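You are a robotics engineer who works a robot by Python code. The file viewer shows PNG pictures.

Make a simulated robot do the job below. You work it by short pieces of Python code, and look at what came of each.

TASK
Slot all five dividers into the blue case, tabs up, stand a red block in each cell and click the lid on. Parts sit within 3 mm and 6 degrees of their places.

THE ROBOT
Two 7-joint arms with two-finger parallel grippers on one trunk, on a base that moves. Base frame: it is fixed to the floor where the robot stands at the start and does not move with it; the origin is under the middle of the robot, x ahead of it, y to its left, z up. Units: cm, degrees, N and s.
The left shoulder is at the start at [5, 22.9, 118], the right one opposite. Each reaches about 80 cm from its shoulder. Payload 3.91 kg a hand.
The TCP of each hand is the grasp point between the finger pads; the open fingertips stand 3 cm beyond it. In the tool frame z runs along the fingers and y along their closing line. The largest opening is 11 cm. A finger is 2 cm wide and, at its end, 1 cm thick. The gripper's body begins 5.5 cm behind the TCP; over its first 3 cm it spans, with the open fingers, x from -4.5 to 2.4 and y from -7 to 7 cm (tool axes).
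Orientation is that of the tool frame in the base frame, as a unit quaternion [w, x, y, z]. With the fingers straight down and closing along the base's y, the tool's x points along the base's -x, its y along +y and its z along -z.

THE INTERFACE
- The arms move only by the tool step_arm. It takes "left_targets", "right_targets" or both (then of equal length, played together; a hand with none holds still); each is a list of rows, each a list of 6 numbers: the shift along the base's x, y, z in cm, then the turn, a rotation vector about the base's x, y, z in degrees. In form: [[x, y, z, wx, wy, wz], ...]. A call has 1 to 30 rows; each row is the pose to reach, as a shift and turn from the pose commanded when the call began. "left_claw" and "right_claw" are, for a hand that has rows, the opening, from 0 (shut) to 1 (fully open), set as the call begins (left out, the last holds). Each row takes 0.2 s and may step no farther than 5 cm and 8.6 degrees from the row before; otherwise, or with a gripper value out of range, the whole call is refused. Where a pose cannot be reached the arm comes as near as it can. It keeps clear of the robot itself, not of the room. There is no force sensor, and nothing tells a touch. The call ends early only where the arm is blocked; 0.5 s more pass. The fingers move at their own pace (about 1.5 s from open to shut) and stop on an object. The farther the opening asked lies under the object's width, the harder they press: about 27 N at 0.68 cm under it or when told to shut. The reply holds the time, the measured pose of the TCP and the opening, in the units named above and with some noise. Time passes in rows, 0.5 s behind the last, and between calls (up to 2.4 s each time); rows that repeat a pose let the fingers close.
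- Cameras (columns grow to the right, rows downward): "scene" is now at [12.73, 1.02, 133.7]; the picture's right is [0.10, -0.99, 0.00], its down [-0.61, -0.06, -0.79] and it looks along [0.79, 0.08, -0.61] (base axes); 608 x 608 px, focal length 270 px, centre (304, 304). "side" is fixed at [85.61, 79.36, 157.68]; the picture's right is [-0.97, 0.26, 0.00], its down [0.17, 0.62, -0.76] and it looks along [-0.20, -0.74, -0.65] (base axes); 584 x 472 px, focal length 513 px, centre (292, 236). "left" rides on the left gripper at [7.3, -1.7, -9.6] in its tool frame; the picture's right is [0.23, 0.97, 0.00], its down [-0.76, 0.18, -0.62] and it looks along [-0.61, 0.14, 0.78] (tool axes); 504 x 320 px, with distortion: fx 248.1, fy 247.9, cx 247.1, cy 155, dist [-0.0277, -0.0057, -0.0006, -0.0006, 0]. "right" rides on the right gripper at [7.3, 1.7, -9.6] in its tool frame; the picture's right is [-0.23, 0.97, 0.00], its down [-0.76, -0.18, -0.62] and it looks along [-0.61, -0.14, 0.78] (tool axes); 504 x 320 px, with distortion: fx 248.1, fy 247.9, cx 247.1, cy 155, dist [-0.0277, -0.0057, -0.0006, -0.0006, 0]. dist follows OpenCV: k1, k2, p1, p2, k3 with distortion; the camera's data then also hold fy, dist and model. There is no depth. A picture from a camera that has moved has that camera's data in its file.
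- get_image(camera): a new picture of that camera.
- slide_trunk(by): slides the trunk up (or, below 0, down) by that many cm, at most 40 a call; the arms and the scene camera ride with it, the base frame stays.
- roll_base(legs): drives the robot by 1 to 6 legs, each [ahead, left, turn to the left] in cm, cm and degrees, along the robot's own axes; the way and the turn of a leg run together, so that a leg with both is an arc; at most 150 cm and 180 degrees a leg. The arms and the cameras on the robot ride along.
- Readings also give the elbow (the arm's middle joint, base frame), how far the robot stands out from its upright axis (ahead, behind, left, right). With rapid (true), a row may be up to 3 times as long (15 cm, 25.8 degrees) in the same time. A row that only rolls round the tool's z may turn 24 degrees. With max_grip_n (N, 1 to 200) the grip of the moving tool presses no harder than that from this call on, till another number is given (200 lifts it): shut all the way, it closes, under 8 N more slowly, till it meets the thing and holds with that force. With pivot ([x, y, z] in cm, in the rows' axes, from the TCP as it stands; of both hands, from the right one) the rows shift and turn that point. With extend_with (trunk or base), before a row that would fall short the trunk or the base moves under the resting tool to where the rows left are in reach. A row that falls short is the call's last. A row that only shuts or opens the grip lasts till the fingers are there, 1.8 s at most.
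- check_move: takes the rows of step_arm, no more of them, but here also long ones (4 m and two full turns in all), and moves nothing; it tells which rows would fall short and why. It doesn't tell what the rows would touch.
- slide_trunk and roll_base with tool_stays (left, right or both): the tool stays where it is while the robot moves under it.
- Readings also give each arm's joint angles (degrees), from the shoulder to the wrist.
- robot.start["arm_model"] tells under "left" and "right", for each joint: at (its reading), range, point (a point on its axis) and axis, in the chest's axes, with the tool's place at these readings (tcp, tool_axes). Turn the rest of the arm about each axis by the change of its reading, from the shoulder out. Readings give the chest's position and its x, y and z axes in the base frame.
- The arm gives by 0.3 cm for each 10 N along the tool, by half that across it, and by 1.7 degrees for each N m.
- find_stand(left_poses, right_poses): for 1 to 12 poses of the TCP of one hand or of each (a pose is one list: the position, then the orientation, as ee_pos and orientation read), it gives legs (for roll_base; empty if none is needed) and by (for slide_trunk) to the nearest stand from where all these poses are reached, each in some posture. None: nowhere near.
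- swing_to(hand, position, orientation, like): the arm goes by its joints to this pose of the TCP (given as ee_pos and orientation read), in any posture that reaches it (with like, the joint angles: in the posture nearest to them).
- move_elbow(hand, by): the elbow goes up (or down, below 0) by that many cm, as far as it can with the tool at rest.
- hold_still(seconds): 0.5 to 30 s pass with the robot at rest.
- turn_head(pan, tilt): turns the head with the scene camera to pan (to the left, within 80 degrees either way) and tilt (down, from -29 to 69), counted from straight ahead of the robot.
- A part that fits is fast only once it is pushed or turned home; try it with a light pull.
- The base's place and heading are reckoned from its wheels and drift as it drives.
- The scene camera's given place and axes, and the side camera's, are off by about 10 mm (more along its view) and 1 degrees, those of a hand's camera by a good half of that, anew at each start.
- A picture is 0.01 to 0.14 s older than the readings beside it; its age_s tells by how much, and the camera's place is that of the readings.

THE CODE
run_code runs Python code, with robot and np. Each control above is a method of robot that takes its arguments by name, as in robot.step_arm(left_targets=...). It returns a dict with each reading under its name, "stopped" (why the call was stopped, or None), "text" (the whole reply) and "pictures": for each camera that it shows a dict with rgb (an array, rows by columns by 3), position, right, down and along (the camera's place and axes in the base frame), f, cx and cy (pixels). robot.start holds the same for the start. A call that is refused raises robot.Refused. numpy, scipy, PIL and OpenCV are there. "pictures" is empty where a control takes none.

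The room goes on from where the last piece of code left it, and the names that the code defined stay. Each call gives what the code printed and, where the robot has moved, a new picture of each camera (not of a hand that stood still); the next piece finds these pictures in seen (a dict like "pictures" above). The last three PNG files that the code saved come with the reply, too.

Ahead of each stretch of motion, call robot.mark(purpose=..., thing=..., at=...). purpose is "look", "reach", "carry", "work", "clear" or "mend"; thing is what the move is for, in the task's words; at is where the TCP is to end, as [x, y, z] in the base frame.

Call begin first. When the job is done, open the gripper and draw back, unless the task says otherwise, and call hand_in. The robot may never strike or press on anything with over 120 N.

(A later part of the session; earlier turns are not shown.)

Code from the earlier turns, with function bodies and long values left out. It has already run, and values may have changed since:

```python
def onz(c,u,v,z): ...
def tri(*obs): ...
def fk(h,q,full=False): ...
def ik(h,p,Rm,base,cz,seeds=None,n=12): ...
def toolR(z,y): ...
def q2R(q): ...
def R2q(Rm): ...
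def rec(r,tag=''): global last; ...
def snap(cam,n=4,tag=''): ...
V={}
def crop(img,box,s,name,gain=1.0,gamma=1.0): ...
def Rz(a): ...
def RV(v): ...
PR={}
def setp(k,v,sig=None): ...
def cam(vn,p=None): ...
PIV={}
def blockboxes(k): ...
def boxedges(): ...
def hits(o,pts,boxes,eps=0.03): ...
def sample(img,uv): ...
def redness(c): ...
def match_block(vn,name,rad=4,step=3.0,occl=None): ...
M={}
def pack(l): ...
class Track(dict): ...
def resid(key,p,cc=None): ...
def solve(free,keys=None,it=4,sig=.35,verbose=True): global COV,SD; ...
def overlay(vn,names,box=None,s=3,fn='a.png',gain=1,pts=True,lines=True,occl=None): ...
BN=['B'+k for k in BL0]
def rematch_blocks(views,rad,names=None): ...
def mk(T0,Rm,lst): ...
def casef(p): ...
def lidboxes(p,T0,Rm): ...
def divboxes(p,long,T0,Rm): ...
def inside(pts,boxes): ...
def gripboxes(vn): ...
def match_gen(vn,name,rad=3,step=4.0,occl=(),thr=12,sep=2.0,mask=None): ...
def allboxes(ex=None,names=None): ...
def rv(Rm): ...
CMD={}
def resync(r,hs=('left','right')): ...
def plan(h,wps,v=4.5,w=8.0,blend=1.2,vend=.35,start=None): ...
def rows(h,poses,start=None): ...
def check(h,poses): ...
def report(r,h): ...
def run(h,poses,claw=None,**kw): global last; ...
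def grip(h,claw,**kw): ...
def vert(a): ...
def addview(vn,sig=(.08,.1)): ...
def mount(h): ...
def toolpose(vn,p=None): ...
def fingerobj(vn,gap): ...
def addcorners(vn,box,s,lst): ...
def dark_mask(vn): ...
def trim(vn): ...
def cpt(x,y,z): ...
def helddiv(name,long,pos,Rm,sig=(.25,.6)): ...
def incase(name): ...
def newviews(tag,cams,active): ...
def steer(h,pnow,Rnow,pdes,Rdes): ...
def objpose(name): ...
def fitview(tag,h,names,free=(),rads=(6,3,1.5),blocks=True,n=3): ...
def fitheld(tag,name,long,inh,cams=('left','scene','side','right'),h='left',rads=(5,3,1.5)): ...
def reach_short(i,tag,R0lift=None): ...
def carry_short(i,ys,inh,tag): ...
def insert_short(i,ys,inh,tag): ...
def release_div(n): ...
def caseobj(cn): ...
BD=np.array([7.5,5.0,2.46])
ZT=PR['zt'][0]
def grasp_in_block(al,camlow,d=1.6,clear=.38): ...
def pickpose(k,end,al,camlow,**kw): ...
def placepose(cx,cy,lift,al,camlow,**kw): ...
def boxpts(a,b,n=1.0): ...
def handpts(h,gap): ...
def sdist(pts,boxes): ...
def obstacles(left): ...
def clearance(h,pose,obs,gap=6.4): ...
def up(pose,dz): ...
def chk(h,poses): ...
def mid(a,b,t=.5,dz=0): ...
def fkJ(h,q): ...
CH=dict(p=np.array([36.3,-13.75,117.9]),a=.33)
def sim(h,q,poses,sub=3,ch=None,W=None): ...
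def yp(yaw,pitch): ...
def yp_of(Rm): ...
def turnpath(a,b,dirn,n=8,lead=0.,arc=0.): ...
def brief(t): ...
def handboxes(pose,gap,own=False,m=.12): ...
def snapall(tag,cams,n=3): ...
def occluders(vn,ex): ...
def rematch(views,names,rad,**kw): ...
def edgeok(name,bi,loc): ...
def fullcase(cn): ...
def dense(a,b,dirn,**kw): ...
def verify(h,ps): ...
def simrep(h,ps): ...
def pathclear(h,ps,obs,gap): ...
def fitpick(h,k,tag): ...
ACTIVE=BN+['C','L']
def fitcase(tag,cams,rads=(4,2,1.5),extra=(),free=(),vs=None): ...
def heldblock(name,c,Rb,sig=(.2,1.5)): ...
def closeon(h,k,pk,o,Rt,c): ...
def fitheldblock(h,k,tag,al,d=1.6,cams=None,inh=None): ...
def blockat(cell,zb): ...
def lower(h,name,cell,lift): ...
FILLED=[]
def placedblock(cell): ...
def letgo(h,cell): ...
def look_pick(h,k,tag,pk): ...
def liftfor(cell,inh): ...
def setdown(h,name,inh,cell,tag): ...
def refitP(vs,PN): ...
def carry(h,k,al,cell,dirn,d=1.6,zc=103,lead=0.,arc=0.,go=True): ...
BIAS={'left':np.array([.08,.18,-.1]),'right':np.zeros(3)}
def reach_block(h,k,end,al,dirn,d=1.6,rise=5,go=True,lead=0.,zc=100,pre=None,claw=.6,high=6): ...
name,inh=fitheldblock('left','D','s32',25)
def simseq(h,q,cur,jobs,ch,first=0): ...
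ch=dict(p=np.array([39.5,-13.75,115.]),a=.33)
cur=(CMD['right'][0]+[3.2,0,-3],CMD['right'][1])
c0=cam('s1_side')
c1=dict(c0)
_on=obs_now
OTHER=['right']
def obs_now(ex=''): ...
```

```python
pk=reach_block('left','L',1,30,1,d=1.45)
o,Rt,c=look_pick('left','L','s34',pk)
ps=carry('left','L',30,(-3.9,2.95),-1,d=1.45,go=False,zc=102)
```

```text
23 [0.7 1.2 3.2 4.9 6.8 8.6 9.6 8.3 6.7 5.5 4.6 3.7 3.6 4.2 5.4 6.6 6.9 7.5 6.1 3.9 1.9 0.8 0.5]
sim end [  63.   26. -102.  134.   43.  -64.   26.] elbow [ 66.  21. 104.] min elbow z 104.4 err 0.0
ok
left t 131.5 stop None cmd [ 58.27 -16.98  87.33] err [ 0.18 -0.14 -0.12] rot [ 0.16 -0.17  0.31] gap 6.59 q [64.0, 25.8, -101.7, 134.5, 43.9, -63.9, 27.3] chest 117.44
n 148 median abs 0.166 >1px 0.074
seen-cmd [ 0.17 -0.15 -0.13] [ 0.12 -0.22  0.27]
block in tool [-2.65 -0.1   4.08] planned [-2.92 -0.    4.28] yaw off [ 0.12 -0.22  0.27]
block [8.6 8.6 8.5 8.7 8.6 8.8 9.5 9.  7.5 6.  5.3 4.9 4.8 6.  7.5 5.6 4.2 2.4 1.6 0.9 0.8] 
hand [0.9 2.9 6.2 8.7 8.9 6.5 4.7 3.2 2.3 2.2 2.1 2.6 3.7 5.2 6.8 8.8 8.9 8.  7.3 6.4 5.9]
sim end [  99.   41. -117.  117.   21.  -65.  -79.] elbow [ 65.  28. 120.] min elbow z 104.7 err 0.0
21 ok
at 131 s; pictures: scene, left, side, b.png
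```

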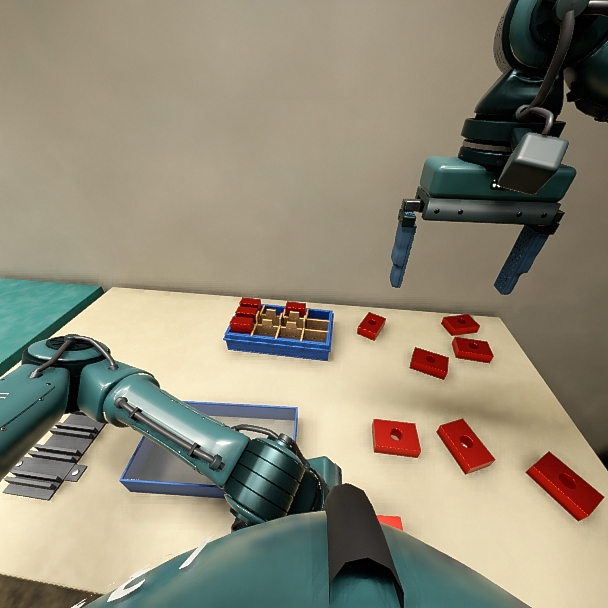

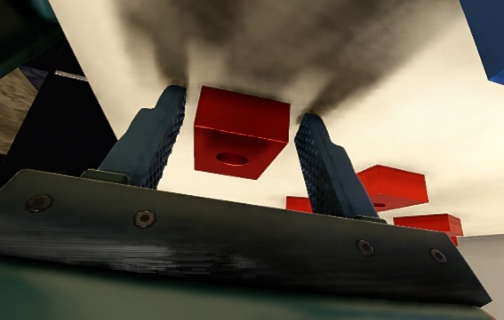

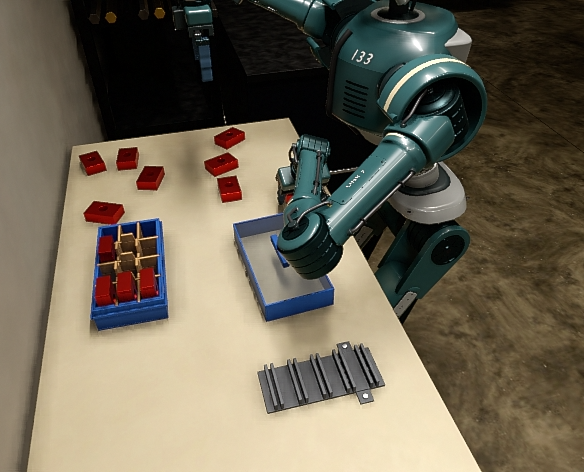

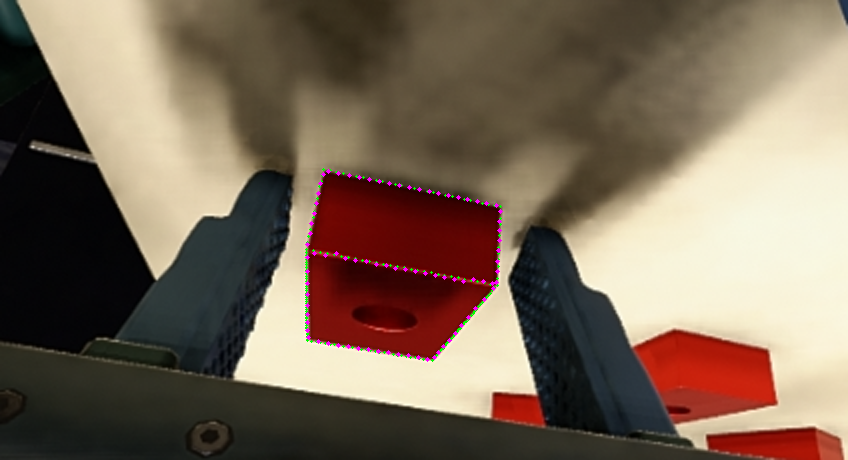

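```python
def carry(h,k,al,cell,dirn,d=1.6,zc=103,lead=0.,arc=0.,go=True,bow=(0,0,0)):
    cur=CMD[h];hov=placepose(*cell,7.4,al,1,d=d);a=(np.r_[cur[0][:2],zc-7],cur[1]);b=(np.r_[hov[0][:2],zc],hov[1])
    tp=turnpath(a,b,dirn,n=8,lead=lead);tp=[(np.r_[p[:2],min(zc+arc,zc-7+3.5*(i+1))]+np.array(bow)*np.sin(np.pi*(i+1)/8) if i<7 else p,Rm) for i,(p,Rm) in enumerate(tp)]
    ps=plan(h,[(*up(cur,2),2),a]+tp+[(*hov,2)])
    t_,Rg=grasp_in_block(al,1,d=d);bp=(boxpts(-BD/2,BD/2,.8)-t_)@Rg;obs=obs_now(k)
    cb=np.array([sdist(p+bp@Rm.T,obs) for p,Rm in ps]).round(1);ch_=pathclear(h,ps,obs,5.0);print('block',cb,'\nhand',ch_)
    simrep(h,ps);t=check(h,ps+[placepose(*cell,0,al,1,d=d)]);print(len(ps),brief(t))
    if go:
        assert 'every row' in t and cb.min()>.3 and ch_.min()>.1
        robot.mark(purpose='carry',thing='red block',at=list(placepose(*cell,0,al,1,d=d)[0].round(1)))
        r=run(h,ps);print('elbow',r[h+'_elbow'])
    return ps
closeon('left','L',pk,o,Rt,c)
carry('left','L',30,(-3.9,2.95),-1,d=1.45,zc=102,bow=(0,3,0))
name,inh=fitheldblock('left','L','s35',30,d=1.45)
```

```text
left t 132.3 stop None cmd [ 58.18 -16.65  87.36] err [ 0.27 -0.12 -0.01] rot [ 0.01 -0.17  0.31] gap 4.98 q [64.0, 26.8, -101.8, 135.2, 43.8, -63.7, 27.0] chest 117.44
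block [8.3 8.3 8.1 8.  7.7 8.2 8.6 7.7 6.3 5.7 5.2 4.9 4.8 6.1 7.6 5.6 4.2 2.1 1.5 0.9 0.8] 
hand [ 1.   2.9  6.3  8.1  8.2  7.7  6.3  5.4  4.6  4.2  4.3  5.   6.1  7.5  8.8 10.2  8.7  7.9  7.3  6.4  5.9]
sim end [  97.   42. -115.  117.   21.  -65.  -80.] elbow [ 65.  29. 120.] min elbow z 104.7 err 0.0
21 ok
left t 137.0 stop None cmd [91.34  1.6  99.89] err [0.17 0.21 0.18] rot [ 0.01 -0.16 -0.09] gap 4.98 q [97.5, 42.5, -114.0, 116.9, 21.2, -64.9, -81.2] chest 117.32
elbow [65.23, 28.76, 119.61]
n 836 median abs 0.126 >1px 0.007
case [97.4  -1.56 -1.77] [0.01 0.02 0.05]
seen-cmd [-0.06  0.01 -0.1 ] [-0.14 -0.05 -0.23]
block bottom in case [-3.97  2.99  7.54] rot [-0.01 -0.01 -0.43] sd [0.02 0.03 0.03 0.37 0.14 0.28] in hand [-3.   -0.03  4.31] nominal [-2.92  0.    4.28]
at 137 s; pictures: scene, left, side, a.png
```

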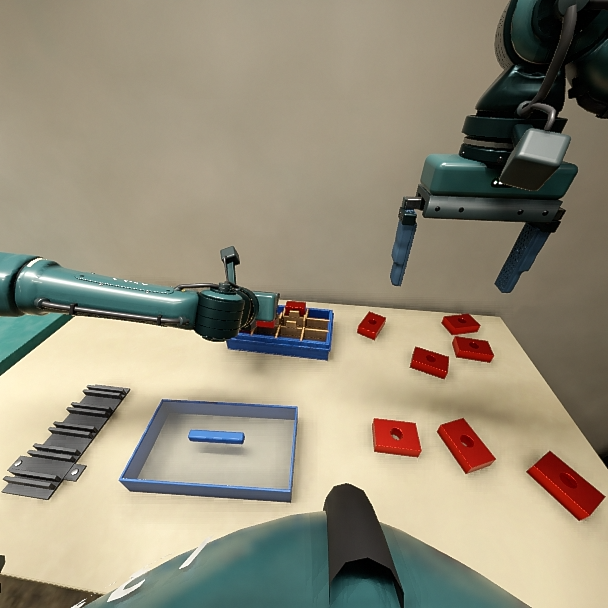

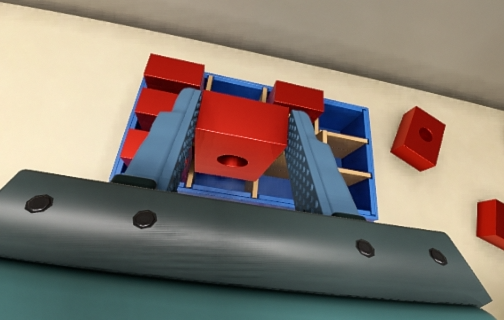

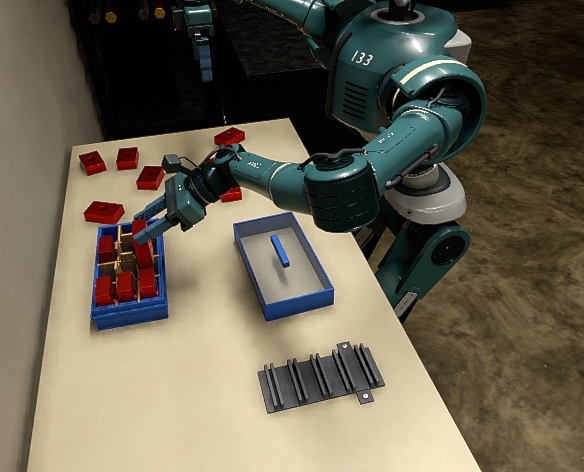

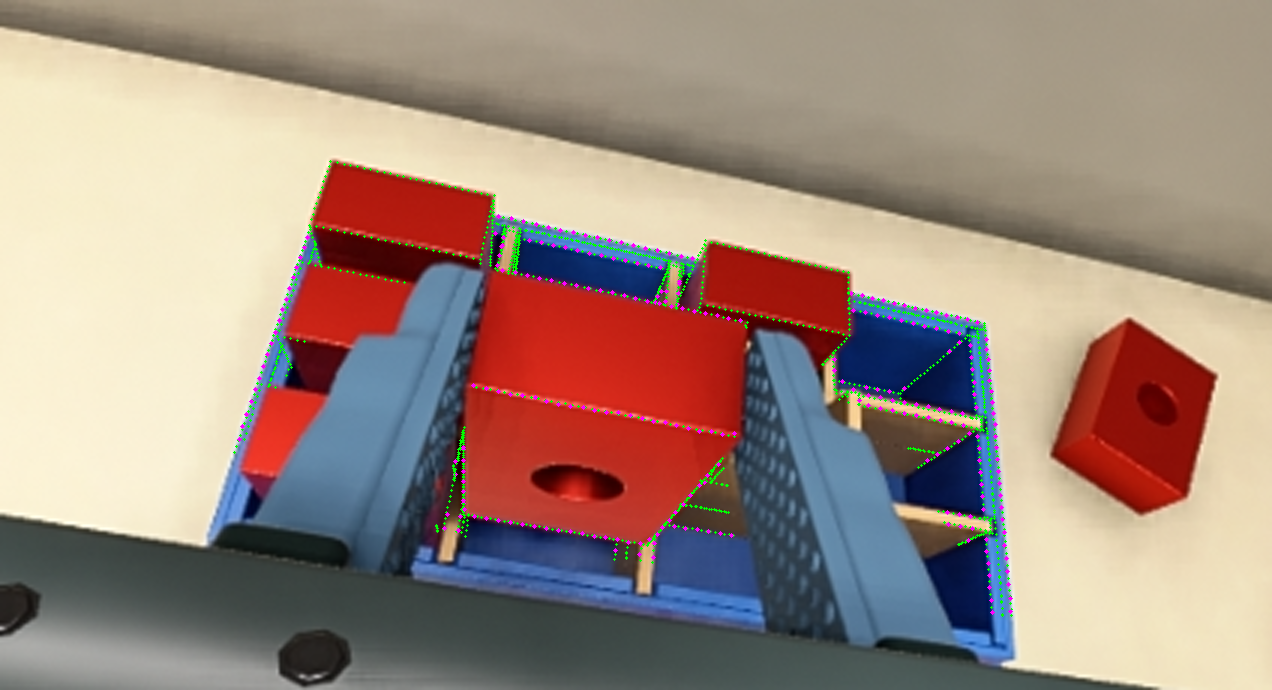

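```python
def liftfor(cell,inh):
    tips=np.array([[s,0,3.] for s in(1,-1)]);hb=((tips-inh[0])@inh[1])[:,0].min()+3.745
    nb=any(abs(c[0]-cell[0])<1 and 1<abs(c[1]-cell[1])<7 for c in FILLED)
    lev=7.82+.35 if nb else 7.06+.3 if abs(cell[0])<1 else 0
    print('finger over bottom',round(hb,2),'level',lev);return max(-.03,lev-hb-.32)
setdown('left',name,inh,(-3.9,2.95),'s36')
```

```text
finger over bottom 6.13 level 8.17
left t 138.7 stop None cmd [91.41  1.56 94.39] err [0.1  0.11 0.07] rot [-0.03 -0.01  0.  ] gap 4.98 q [90.6, 40.0, -116.8, 112.9, 12.6, -64.4, -75.4] chest 117.36
left t 139.3 stop None cmd [91.41  1.56 94.39] err [0.09 0.07 0.09] rot [-0.03 -0.01  0.  ] gap 6.58 q [90.6, 40.0, -116.7, 113.1, 12.6, -64.5, -75.4] chest 117.36
n 1020 median abs 0.167 >1px 0.007
case [97.39 -1.56 -1.79] [0.01 0.02 0.05]
P0 (3.9, 8.85) off [-0.01  0.12 -0.08 -0.06] sd [0.03 0.01 0.4  0.03]
P1 (0, 8.85) off [ 0.14 -0.17 -0.32 -0.04] sd [0.03 0.02 0.31 0.03]
P2 (3.9, -2.95) off [ 0.03  0.02 -0.14 -0.02] sd [0.04 0.02 0.39 0.03]
P3 (-3.9, 8.85) off [ 0.06 -0.16  0.15 -0.04] sd [0.02 0.02 0.46 0.04]
P4 (-3.9, 2.95) off [-0.08  0.02  0.64 -0.02] sd [0.02 0.01 0.27 0.04]
seen-cmd [-0.17 -0.04 -0.15] [-0.27  0.09 -0.12]
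at 139 s; pictures: scene, left, side, c.png
```

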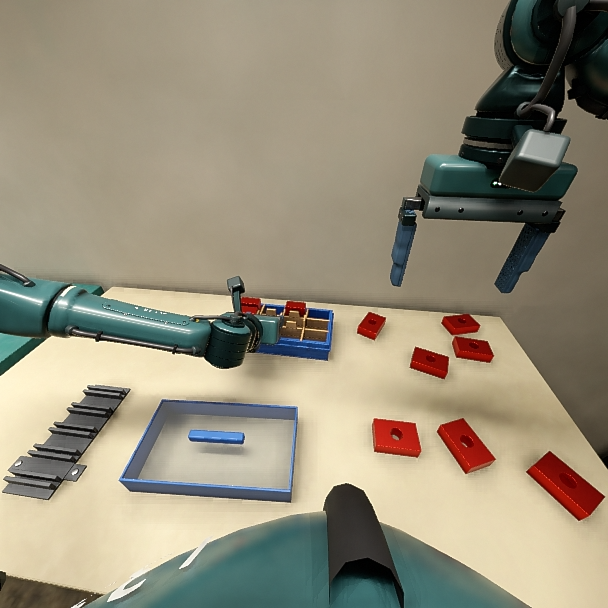

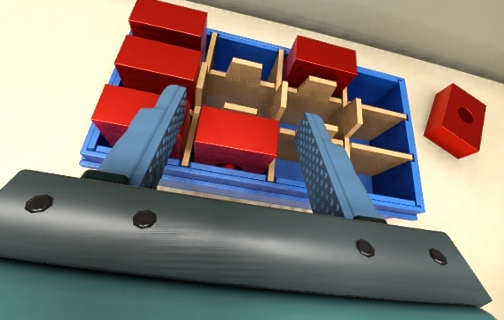

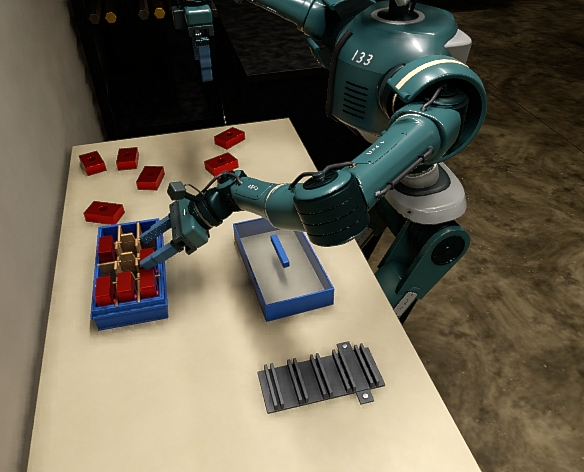

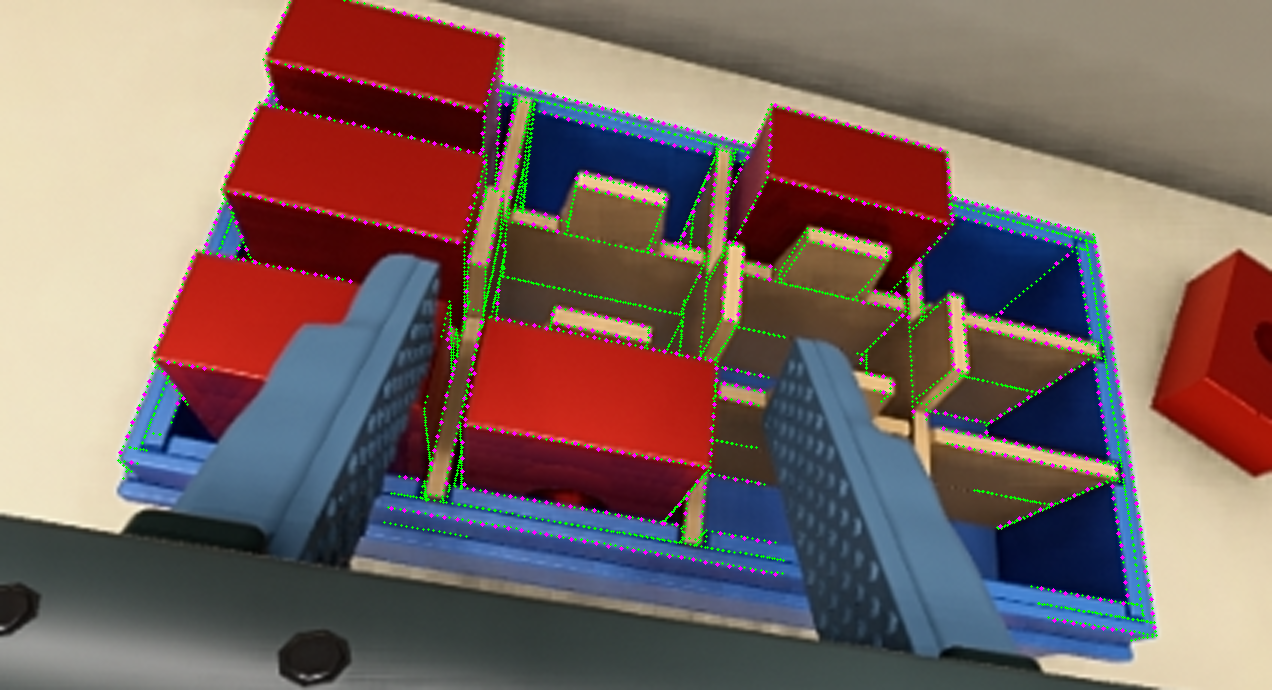

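```python
jobs=[('E',1,30,(3.9,2.95),0,-1),('F',1,35,(0,2.95),1,-1),('H',1,35,(0,-8.85),1,-1),('G',1,35,(-3.9,-8.85),1,-1),('I',1,30,(0,-2.95),1,-1),('J',1,35,(-3.9,-2.95),1,-1),('K',1,35,(3.9,-8.85),1,-1)]
for sh in[(4.5,6,0),(4.5,3,0),(4.5,6,-4)]:
    print(sh);ch=dict(p=np.array([36.3,-13.75,117.4])+sh,a=.33)
    simseq('right',last['right_joint angles'],(CMD['right'][0]+sh,CMD['right'][1]),jobs,ch)
OTHER=[]
for k,al in[('E',25),('E',30),('F',35),('H',35),('H',30),('G',35),('I',30),('J',35),('K',35)]:
    ex={'E':'E','F':'EF','H':'EFH','G':'EFGH','I':'EFGHI','J':'EFGHIJ','K':'EFGHIJK'}[k]
    print(k,al,clearance('right',pickpose(k,1,al,1),obs_now(ex),6.6))
```

```text
(4.5, 6, 0)
E pick [  82.   25. -104.   83. -126.   73.  -84.] [ 75. -42. 113.] place [  74.   -3.  -97.   74. -164.   78.   95.] [ 75. -27. 109.] err 0.0 0.9 minz 109.0 j6 64.0 114.0
F pick [  82.   22. -105.   64. -105.  102.  -26.] [ 75. -40. 113.] place [  79.   -2. -101.   82. -155.   82.   99.] [ 76. -27. 111.] err 0.0 0.0 minz 111.0 j6 71.0 114.0
H pick [  85.   30. -112.   59. -109.   89.  -49.] [ 74. -44. 114.] place [  80.   19. -103.  102. -159.   81.  100.] [ 75. -39. 112.] err 0.0 0.0 minz 112.0 j6 67.0 101.0
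G pick [  85.   22. -118.   44. -108.   72.  -74.] [ 75. -41. 114.] place [  85.   18. -109.  110. -157.   85.  108.] [ 76. -38. 114.] err 0.0 0.0 minz 114.0 j6 57.0 93.0
I pick [  93.   18. -121.  116.  -96.   91.    9.] [ 76. -39. 118.] place [  87.    5. -113.   94. -156.   81.  111.] [ 77. -31. 115.] err 0.0 0.0 minz 115.0 j6 65.0 101.0
J pick [  87.   46. -114.   94.  -79.   97.   25.] [ 69. -52. 116.] place [  92.    4. -116.  101. -148.   82.  116.] [ 77. -31. 118.] err 0.0 0.0 minz 116.0 j6 73.0 110.0
K pick [ 100.   64. -130.  105.  -91.   93.    5.] [ 61. -58. 119.] place [  93.   13. -118.   94. -149.   68.  109.] [ 77. -36. 118.] err 0.0 0.0 minz 118.0 j6 63.0 112.0
(4.5, 3, 0)
E pick [  83.   21. -105.   80. -125.   74.  -82.] [ 75. -43. 113.] place [  74.   -9.  -97.   67. -164.   77.   94.] [ 75. -27. 109.] err 0.0 0.5 minz 109.0 j6 64.0 114.0
F pick [  81.   18. -103.   61. -105.  104.  -24.] [ 76. -41. 112.] place [  78.   -8. -101.   75. -155.   81.   98.] [ 76. -27. 111.] err 0.0 0.2 minz 111.0 j6 73.0 115.0
H pick [  84.   27. -110.   59. -109.   91.  -47.] [ 74. -46. 114.] place [  79.   14. -102.   98. -158.   82.  100.] [ 76. -39. 111.] err 0.0 0.0 minz 111.0 j6 70.0 103.0
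G pick [  85.   20. -116.   44. -109.   75.  -72.] [ 76. -42. 114.] place [  84.   13. -108.  105. -156.   86.  108.] [ 76. -38. 113.] err 0.0 0.0 minz 113.0 j6 60.0 94.0
I pick [  91.   14. -118.  112.  -94.   94.   10.] [ 77. -39. 117.] place [  86.    0. -112.   89. -155.   81.  110.] [ 77. -32. 114.] err 0.0 0.0 minz 114.0 j6 68.0 103.0
J pick [  84.   43. -109.   94.  -79.   98.   29.] [ 70. -53. 114.] place [  91.   -1. -115.   95. -146.   83.  115.] [ 77. -31. 117.] err 0.0 0.0 minz 114.0 j6 75.0 110.0
K pick [  96.   62. -125.  107.  -90.   95.   10.] [ 62. -60. 118.] place [  91.    9. -116.   90. -148.   70.  108.] [ 77. -36. 117.] err 0.0 0.0 minz 117.0 j6 67.0 112.0
(4.5, 6, -4)
E pick [  86.   27. -103.   86. -123.   76.  -85.] [ 74. -43. 111.] place [  79.   -2.  -96.   77. -161.   80.   93.] [ 76. -27. 107.] err 0.0 0.0 minz 107.0 j6 66.0 114.0
F pick [  85.   23. -103.   67. -103.  106.  -26.] [ 75. -41. 111.] place [  87.   -2. -103.   85. -148.   82.  101.] [ 77. -27. 111.] err 0.6 1.2 minz 110.0 j6 75.0 115.0
H pick [  90.   31. -113.   63. -107.   92.  -49.] [ 73. -45. 113.] place [  88.   19. -104.  105. -152.   81.  101.] [ 76. -39. 112.] err 0.0 0.0 minz 112.0 j6 69.0 104.0
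G pick [  90.   25. -118.   49. -107.   76.  -74.] [ 75. -42. 113.] place [  93.   18. -110.  112. -150.   85.  109.] [ 76. -38. 114.] err 0.0 0.0 minz 113.0 j6 60.0 96.0
I pick [  99.   20. -118.  119.  -90.   94.    8.] [ 76. -39. 117.] place [  95.    5. -115.   97. -149.   80.  113.] [ 77. -31. 115.] err 0.0 0.0 minz 115.0 j6 66.0 103.0
J pick [  94.   48. -115.   97.  -75.   99.   26.] [ 68. -52. 114.] place [ 101.    3. -117.  103. -140.   80.  118.] [ 77. -30. 118.] err 0.0 0.0 minz 114.0 j6 73.0 113.0
K pick [ 107.   66. -131.  108.  -88.   98.    4.] [ 60. -58. 116.] place [ 101.   13. -120.   97. -143.   67.  109.] [ 76. -36. 118.] err 0.0 1.1 minz 116.0 j6 63.0 115.0
E 25 {'body': np.float64(2.3), 'cam': np.float64(2.4), 'fin': np.float64(3.2)}
E 30 {'body': np.float64(1.8), 'cam': np.float64(1.4), 'fin': np.float64(3.1)}
F 35 {'body': np.float64(6.5), 'cam': np.float64(4.1), 'fin': np.float64(8.0)}
H 35 {'body': np.float64(6.5), 'cam': np.float64(5.0), 'fin': np.float64(1.1)}
H 30 {'body': np.float64(6.6), 'cam': np.float64(6.2), 'fin': np.float64(1.1)}
G 35 {'body': np.float64(1.0), 'cam': np.float64(5.0), 'fin': np.float64(2.7)}
I 30 {'body': np.float64(6.4), 'cam': np.float64(2.0), 'fin': 9}
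J 35 {'body': np.float64(6.5), 'cam': np.float64(5.0), 'fin': np.float64(8.9)}
K 35 {'body': np.float64(6.5), 'cam': np.float64(5.0), 'fin': 9}
at 139 s; pictures: none, as the robot has not moved
```

```python
c_=cam('s36_left');
for vn,uvs in[('s1_right',[(200,193),(300,176),(480,147)])]:
    print([onz(cam(vn),u,v,ZT).round(1) for u,v in uvs])
print([onz(cam('s1_side'),u,v,ZT).round(1) for u,v in[(72,147),(30,470)]])
jobs=[('I',1,30,(3.9,2.95),0,-1),('J',1,35,(0,2.95),1,-1),('E',1,30,(-3.9,-8.85),1,-1),('F',1,35,(0,-8.85),1,-1),('H',1,35,(3.9,-8.85),1,-1),('G',1,35,(0,-2.95),1,-1),('K',1,35,(-3.9,-2.95),1,-1)]
sh=np.array([4.5,5,0]);simseq('right',last['right_joint angles'],(CMD['right'][0]+sh,CMD['right'][1]),jobs,dict(p=np.array([36.3,-13.75,117.4])+sh,a=.33))
OTHER=['right'];cur=CMD['left'];park=(np.array([66,21,102.]),vert(-90+PR['L'][2]))
ps=plan('left',[(*up(cur,2.5),2.5),up(cur,5)]+turnpath(up(cur,5),park,1,n=6,arc=1.5))
cl=pathclear('left',ps,obs_now(),6.6);print(len(ps),cl);simrep('left',ps);verify('left',ps);assert cl.min()>.3
robot.mark(purpose='clear',thing='red block',at=list(park[0]))
run('left',ps,.36)
```

```text
[array([112.7, -47.5,  83.8]), array([112.8, -21.2,  83.8]), array([113.8,  21.3,  83.8])]
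[array([112.6, -60.9,  83.8]), array([113.2,  35. ,  83.8])]
I pick [  91.   18. -118.  115.  -97.   94.    9.] [ 76. -39. 117.] place [  84.   -8. -111.   72. -153.   73.  105.] [ 76. -25. 114.] err 0.0 0.0 minz 114.0 j6 67.0 114.0
J pick [  84.   46. -108.   94.  -80.   99.   27.] [ 69. -52. 114.] place [  89.   -8. -113.   80. -144.   76.  109.] [ 76. -26. 116.] err 0.0 0.0 minz 114.0 j6 74.0 112.0
E pick [  94.   19. -123.   82. -115.   62.  -76.] [ 76. -40. 119.] place [  88.   14. -116.  109. -160.   86.  116.] [ 76. -37. 115.] err 0.0 0.0 minz 115.0 j6 47.0 89.0
F pick [  91.   16. -125.   63.  -87.   92.  -24.] [ 76. -38. 117.] place [  95.   11. -120.  101. -149.   74.  115.] [ 77. -36. 119.] err 0.0 0.0 minz 117.0 j6 57.0 102.0
H pick [  94.   23. -134.   59.  -91.   79.  -46.] [ 75. -42. 118.] place [ 101.    7. -128.   93. -143.   63.  117.] [ 77. -34. 122.] err 0.0 0.0 minz 118.0 j6 45.0 90.0
G pick [  91.   17. -138.   44.  -90.   66.  -72.] [ 76. -39. 117.] place [ 109.  -10. -136.   91. -132.   61.  130.] [ 75. -25. 126.] err 0.0 0.0 minz 117.0 j6 34.0 85.0
K pick [ 111.   56. -147.  105.  -83.   84.    6.] [ 64. -57. 122.] place [ 106.   -7. -130.   99. -136.   72.  130.] [ 76. -26. 124.] err 0.7 0.0 minz 122.0 j6 40.0 102.0
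17 [ 1.1  3.   5.1  6.1  7.   8.1  9.4 10.9 11.  10.8 10.9 10.9 10.9 10.9 10.9 11.1 11.2]
sim end [105.  90. -97. 134.  96. -96. -43.] elbow [ 43.  40. 118.] min elbow z 116.9 err 0.0
left t 143.2 stop None cmd [ 66.  21. 102.] err [ 0.13  0.01 -0.07] rot [ 0.25 -0.07  0.27] gap 3.99 q [100.8, 89.8, -93.1, 133.7, 95.0, -95.7, -42.8] chest 117.54
at 143 s; pictures: scene, left, side
```

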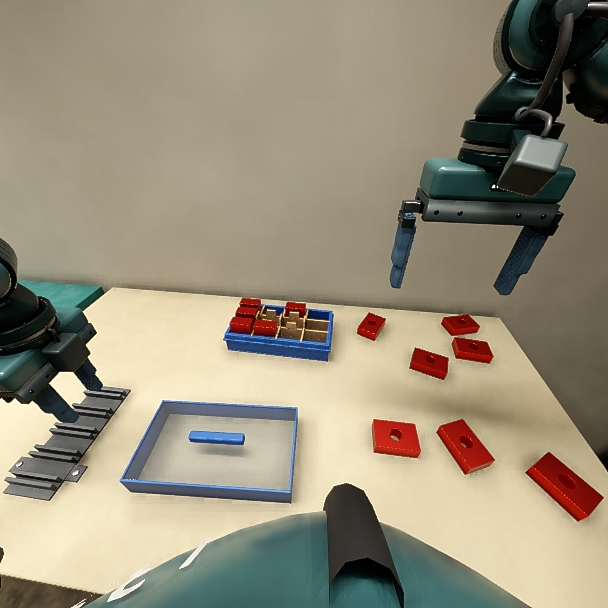

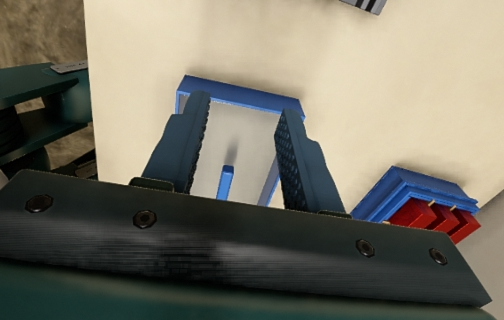

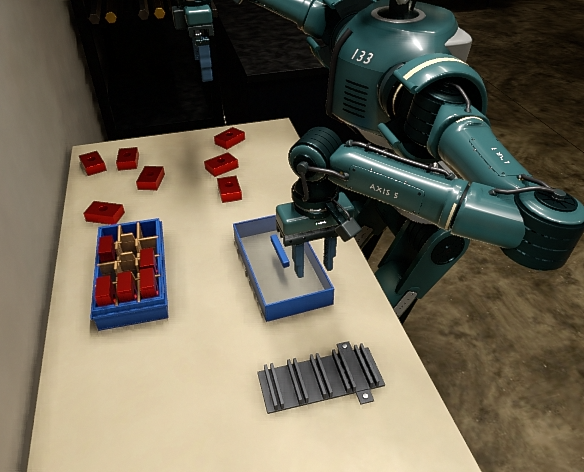

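```python
vs0=snapall('s37',['left','right','scene'])
robot.mark(purpose='reach',thing='red block',at=[80.6,-21.4,118.8])
r=robot.roll_base(legs=[[4.5,5,0]]);last=r;print(r['text'])
OLD=dict(CMD);resync(r)
setp('b_t2',[0,0,0],[.5,.5,.4]);PIV['b_t2']=[41,-9,0];CURSTAND='b_t2'
vs=snapall('s38',['left','right','scene','side'],4)
rem=[b for b in BN if b in ACTIVE];PN=[a for a in ACTIVE if a[0]=='P']
for v in vs0+vs: V[v]['cmd']={h:((OLD if v in vs0 else CMD)[h],r[h+'_finger_gap']) for h in CMD}
for rad in(5,2.5,1.5):
    rematch_blocks(vs0+vs,rad,rem);rematch(vs0+vs,['C','L']+PN,min(rad,3),step=5)
    solve(['b_t2']+['v_'+v for v in vs0+vs if 'side' not in v],[k for k in M if k[0] in vs0+vs],sig=max(.3,.2*rad),it=2)
print(PR['b_t2'],SD['b_t2'])
for v in vs0+vs[:3]: print(v,PR['v_'+v])
trim('s38_left');trim('s38_right')
overlay('s38_right',['C']+rem+PN,(0,0,504,230),3,'a.png',gain=1.3,occl=occluders('s38_right',None))
```

```text
time_s: 146.4
left_ee_pos: [68.23, 23.48, 101.94]
left_orientation: [-0.002, 0.687, 0.727, 0.003]
left_finger_gap: 3.99
left_joint angles: [100.8, 89.7, -93.2, 133.6, 95.1, -95.6, -42.9]
left_elbow: [45.43, 42.66, 118.0]
right_ee_pos: [78.25, -23.92, 118.75]
right_orientation: [0.0, -0.002, 1.0, 0.001]
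right_finger_gap: 10.99
right_joint angles: [110.7, 35.1, -77.8, 102.3, -67.2, 109.0, -107.0]
right_elbow: [68.33, -50.38, 127.2]
trunk travel left (down, up): [-39.6, 10.7]
robot x, y, heading: [38.53, -11.3, 0.1]
stands out: [44.2, 29.5, 60.1, 45.6]
chest position: [38.58, -11.38, 117.51]
chest axes: [[1.0, 0.0054, 0.0], [-0.0054, 1.0, 0.0], [0.0, 0.0, 1.0]]
head pan, tilt: [6.0, 37.6]
stopped in leg 1: the robot was blocked (the scanner: something stands in the base's way); the commanded pose is now the measured one
n 2515 median abs 0.161 >1px 0.045
n 2507 median abs 0.151 >1px 0.032
n 2466 median abs 0.142 >1px 0.01
[0.   0.09 0.02] [0.05 0.06 0.06]
s37_left [ 0.03 -0.03 -0.03  0.09 -0.02 -0.13]
s37_right [ 0.13  0.1  -0.08 -0.    0.01  0.06]
s37_scene [ 0.01  0.04 -0.04 -0.03 -0.01  0.02]
s38_left [ 0.01  0.04 -0.03  0.05 -0.04 -0.1 ]
s38_right [-0.06 -0.02 -0.05 -0.06  0.15  0.09]
s38_scene [ 0.05 -0.02 -0.02 -0.04  0.01  0.03]
seen-cmd [ 0.13 -0.04 -0.07] [-0.07 -0.08 -0.04]
seen-cmd [0.09 0.12 0.01] [-0.13 -0.01  0.11]
at 146 s; pictures: scene, right, left, side, a.png
```

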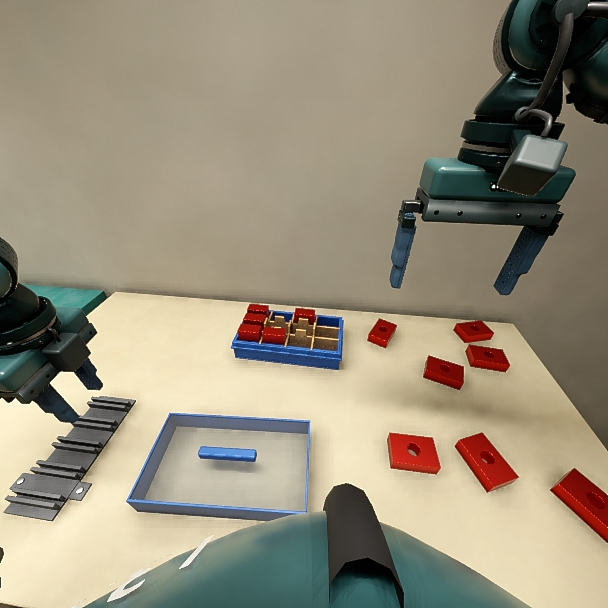

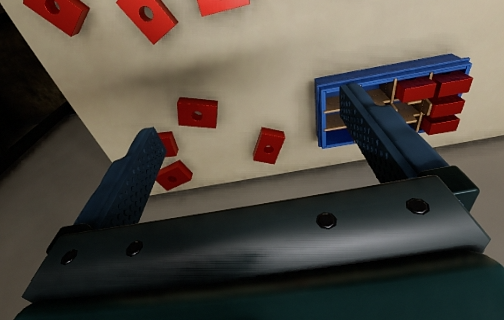

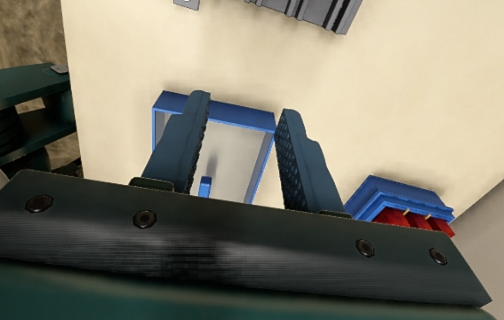

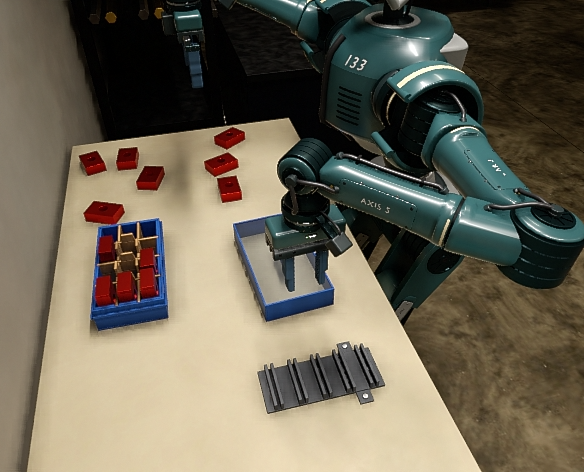

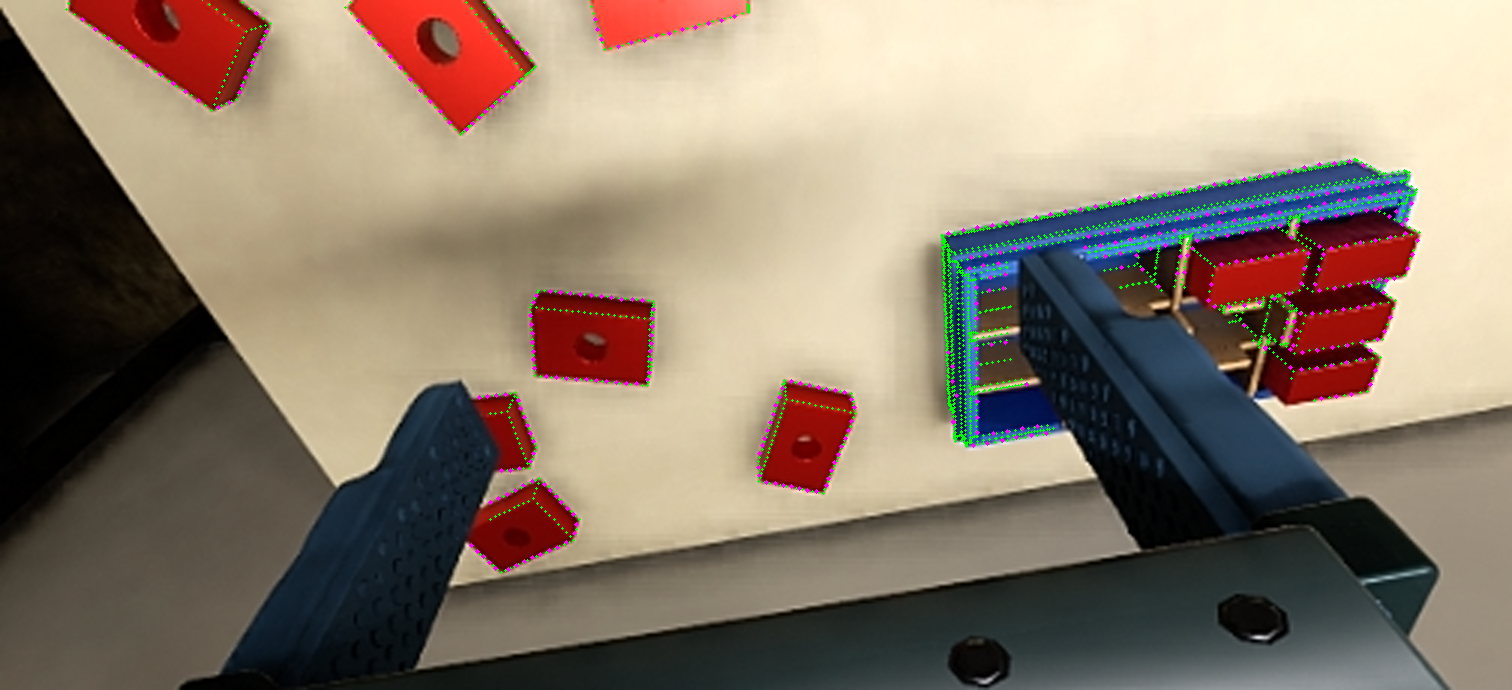

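```python
CMD['left']=toolpose('s38_left');CMD['right']=toolpose('s38_right');OTHER=['left'];CH['p']=np.array(last['chest position'])
simseq('right',last['right_joint angles'],CMD['right'],jobs,CH)
cur=CMD['right']
for k,end,al,cell,_,_ in jobs:
    pk=pickpose(k,end,al,1);pl=placepose(*cell,1,al,1)
    s1=turnpath(cur,up(pk,10),-1,n=8)+[pk];s2=[up(pk,12)]+turnpath(up(pk,12),up(pl,9),-1,n=10)+[pl]
    print(k,brief(chk('right',s1+s2)))
```

```text
I pick [  91.   13. -117.  107.  -95.   94.    6.] [ 74. -39. 117.] place [  84.  -14. -112.   59. -150.   68.  102.] [ 73. -25. 113.] err 0.0 0.0 minz 113.0 j6 64.0 114.0
J pick [  83.   40. -107.   88.  -79.  100.   27.] [ 69. -52. 114.] place [  88.  -13. -114.   68. -142.   71.  105.] [ 73. -25. 116.] err 0.0 0.0 minz 114.0 j6 71.0 112.0
E pick [  92.   13. -121.   73. -112.   63.  -80.] [ 74. -40. 118.] place [  87.    9. -114.  101. -158.   83.  114.] [ 75. -37. 115.] err 0.0 0.0 minz 115.0 j6 48.0 86.0
F pick [  88.    9. -122.   51.  -88.   94.  -29.] [ 75. -37. 115.] place [  94.    6. -119.   92. -146.   71.  112.] [ 75. -36. 119.] err 0.0 0.0 minz 115.0 j6 58.0 104.0
H pick [  90.   17. -130.   49.  -91.   82.  -50.] [ 74. -42. 116.] place [  99.    2. -127.   83. -140.   61.  114.] [ 75. -34. 121.] err 0.0 0.0 minz 116.0 j6 47.0 93.0
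G pick [  85.    9. -134.   27.  -89.   69.  -80.] [ 74. -38. 113.] place [ 106.  -13. -135.   82. -129.   59.  124.] [ 73. -26. 124.] err 0.0 0.0 minz 113.0 j6 38.0 89.0
K pick [ 110.   49. -147.  102.  -78.   81.    7.] [ 65. -57. 123.] place [ 107.  -14. -134.   90. -130.   65.  129.] [ 72. -25. 125.] err 0.6 0.0 minz 123.0 j6 44.0 97.0
I 20:joint 2 2.3/219.0
J 20:joint 2 2.4/193.0
E 20:joint 7 0.5/109.0
F 20:joint 7 0.8/123.0
H 20:the arm is stretched 1.7/169.0
G 20:joint 2 2.0/171.0
K 20:joint 7 1.7/112.0
at 146 s; pictures: scene, side
```

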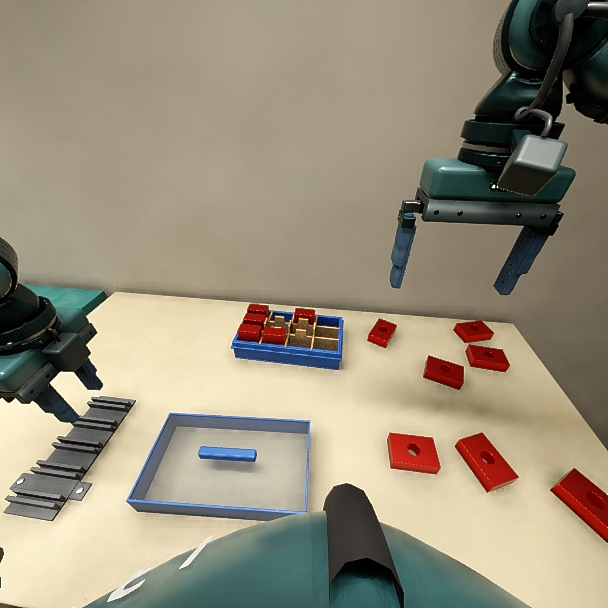

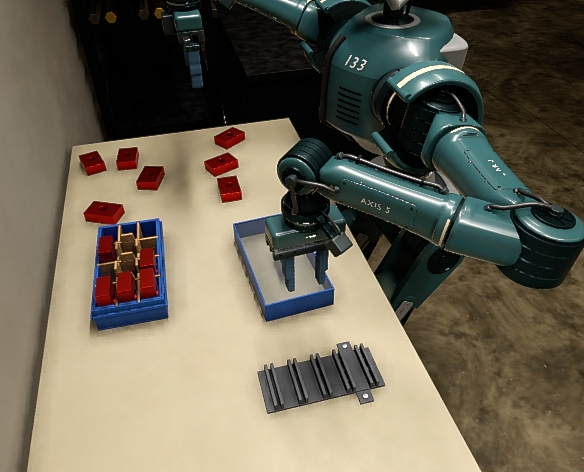

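```python
def rows(h,poses,start=None):
    p0,R0=start or CMD[h];out=[];prev=np.zeros(3)
    for p,Rm in poses:
        w=rv(Rm@R0.T);n=np.linalg.norm(w)
        if n>90:
            w2=w*(n-360)/n
            if np.linalg.norm(w2-prev)<np.linalg.norm(w-prev): w=w2
        prev=w;out.append([round(float(x),4) for x in np.r_[p-p0,w]])
    return out
for k,end,al,cell,_,_ in jobs:
    pk=pickpose(k,end,al,1);pl=placepose(*cell,1,al,1)
    s1=turnpath(cur,up(pk,10),-1,n=8)+[pk];s2=[up(pk,12)]+turnpath(up(pk,12),up(pl,9),-1,n=10)+[pl]
    print(k,brief(chk('right',s1+s2)))
pk=reach_block('right','I',1,30,-1,d=1.45,go=False,rise=0,pre=[up(cur,-.01)],high=8)
```

```text
I ok
J ok
E ok
F ok
H ok
G ok
K ok
17 [29.1 27.8 25.8 24.  22.2 20.5 19.  17.6 15.5 13.4 11.4  9.3  6.7  4.   1.9  0.7  0.4]
sim end [  88.   14. -114.  107.  -96.   97.    6.] elbow [ 74. -40. 116.] min elbow z 115.7 err 0.0
ok
at 146 s; pictures: scene, side
```

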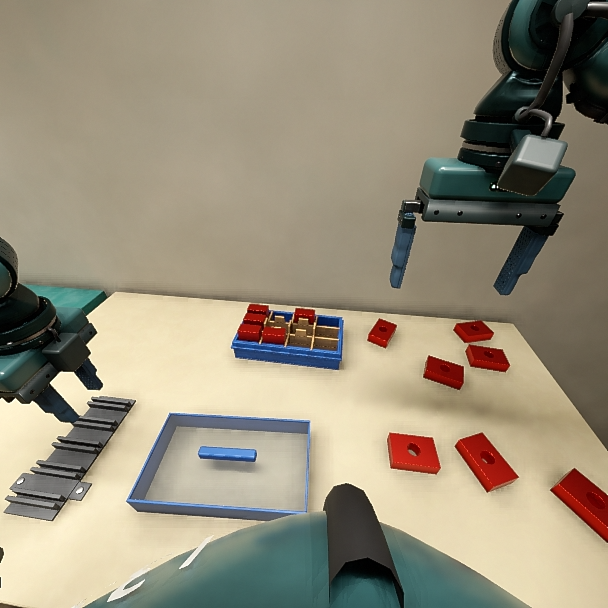

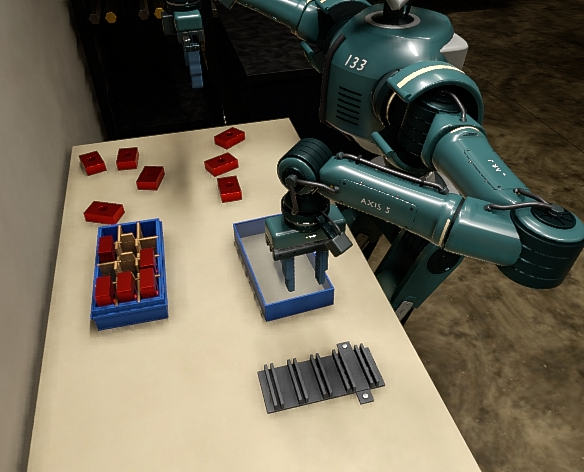

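```python
BIAS['right']=np.array([0,0,-.15])
pk=reach_block('right','I',1,30,-1,d=1.45,rise=0,pre=[up(cur,-.01)],high=8)
o,Rt,c=look_pick('right','I','s39',pk);print(PR['v_s39_right'])
ps=carry('right','I',30,(3.9,2.95),-1,d=1.45,go=False)
```

```text
17 [29.1 27.8 25.9 24.  22.2 20.6 19.1 17.6 15.6 13.6 11.5  9.4  6.9  4.2  2.   0.9  0.5]
sim end [  88.   14. -114.  107.  -96.   97.    6.] elbow [ 74. -40. 116.] min elbow z 115.8 err 0.0
ok
right t 150.2 stop None cmd [ 73.37 -21.67  87.38] err [ 0.04 -0.1   0.17] rot [-0.08 -0.2   0.08] gap 6.63 q [91.9, 12.7, -117.5, 107.4, -93.5, 93.6, 6.1] chest 117.27
n 149 median abs 0.184 >1px 0.02
seen-cmd [ 0.06 -0.09 -0.02] [-0.24 -0.18  0.11]
block in tool [-2.76 -0.08  4.36] planned [-2.92 -0.    4.28] yaw off [-0.24 -0.18  0.11]
[ 0.   -0.07 -0.18 -0.11  0.05  0.07]
block [ 4.4  4.4  5.5  8.1 10.2 12.3 12.3 12.3 11.3  9.8  8.4  6.7  5.5  4.9  3.3  2.3  2.8  2.7  2.6  1.8  1.   0.8] 
hand [ 1.   2.8  6.2  9.4 11.5 12.3 12.3 12.5 12.  11.5 11.2 10.9 10.2  9.1  8.4  8.5  8.8  8.9  8.7  7.6  6.4  6. ]
sim end [  93.  -12. -110.   65. -142.   71.   99.] elbow [ 74. -25. 118.] min elbow z 117.6 err 0.0
22 ok
at 150 s; pictures: scene, right, side, b.png
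```

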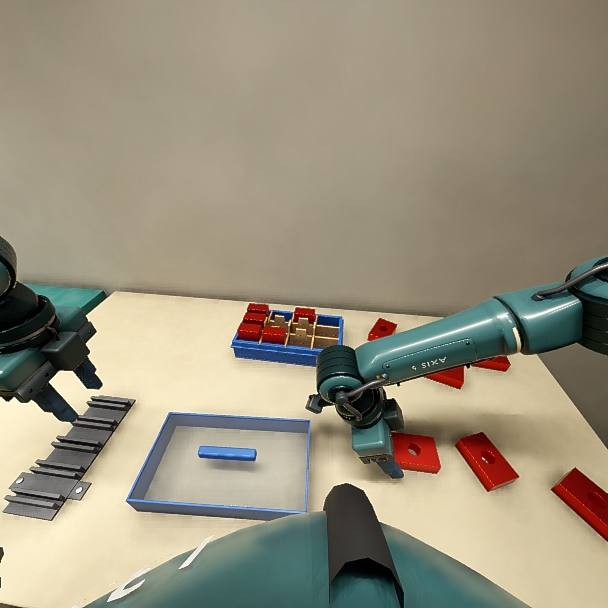

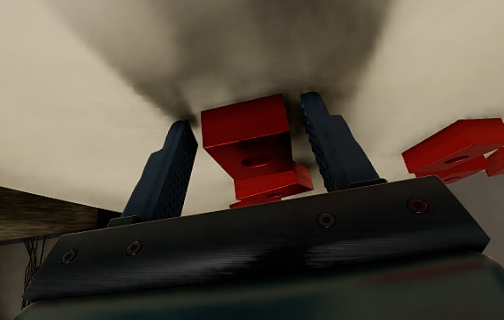

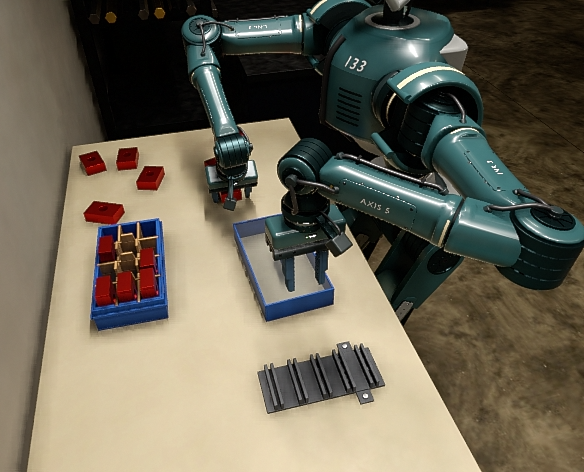

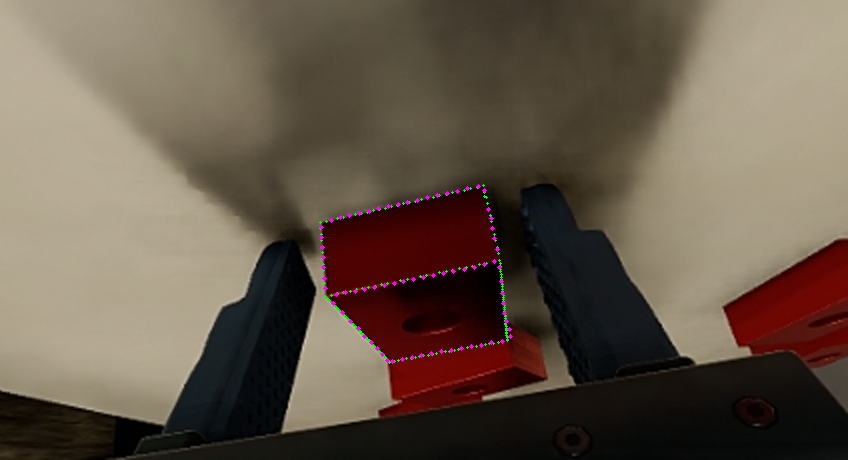

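```python
BIAS['right']=np.array([0,0,-.05])
closeon('right','I',pk,o,Rt,c)
carry('right','I',30,(3.9,2.95),-1,d=1.45)
name,inh=fitheldblock('right','I','s40',30,d=1.45);print(PR['v_s40_right'])
```

```text
right t 151.0 stop None cmd [ 73.31 -21.58  87.25] err [0.03 0.02 0.13] rot [-0.08 -0.2   0.08] gap 4.96 q [91.7, 12.4, -117.5, 107.4, -93.6, 93.6, 6.3] chest 117.27
block [ 4.5  4.5  5.5  8.1 10.2 12.3 12.2 12.3 11.3  9.8  8.4  6.8  5.6  4.9  3.3  2.3  2.8  2.7  2.6  1.8  1.   0.8] 
hand [ 0.8  2.7  6.1  9.3 11.5 12.2 12.3 12.4 12.1 11.6 11.2 10.9 10.2  9.1  8.4  8.5  8.8  8.9  8.7  7.6  6.4  6. ]
sim end [  93.  -12. -110.   65. -142.   71.   99.] elbow [ 74. -25. 118.] min elbow z 117.5 err 0.0
22 ok
right t 155.8 stop None cmd [99.13  1.34 99.89] err [0.1  0.11 0.23] rot [ 0.23  0.25 -0.2 ] gap 4.96 q [91.4, -12.2, -108.4, 64.6, -143.3, 71.2, 98.4] chest 117.68
elbow [73.45, -25.53, 117.66]
n 605 median abs 0.152 >1px 0.026
case [97.39 -1.56 -1.84] [0.01 0.02 0.06]
seen-cmd [-0.3  -0.05 -0.01] [ 0.06  0.33 -0.09]
block bottom in case [3.64 2.89 7.67] rot [-0.16  0.01  0.04] sd [0.02 0.03 0.05 0.45 0.16 0.31] in hand [-2.91 -0.01  4.35] nominal [-2.92  0.    4.28]
[-0.22 -0.13 -0.11 -0.14  0.06 -0.06]
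at 156 s; pictures: scene, right, side, a.png
```

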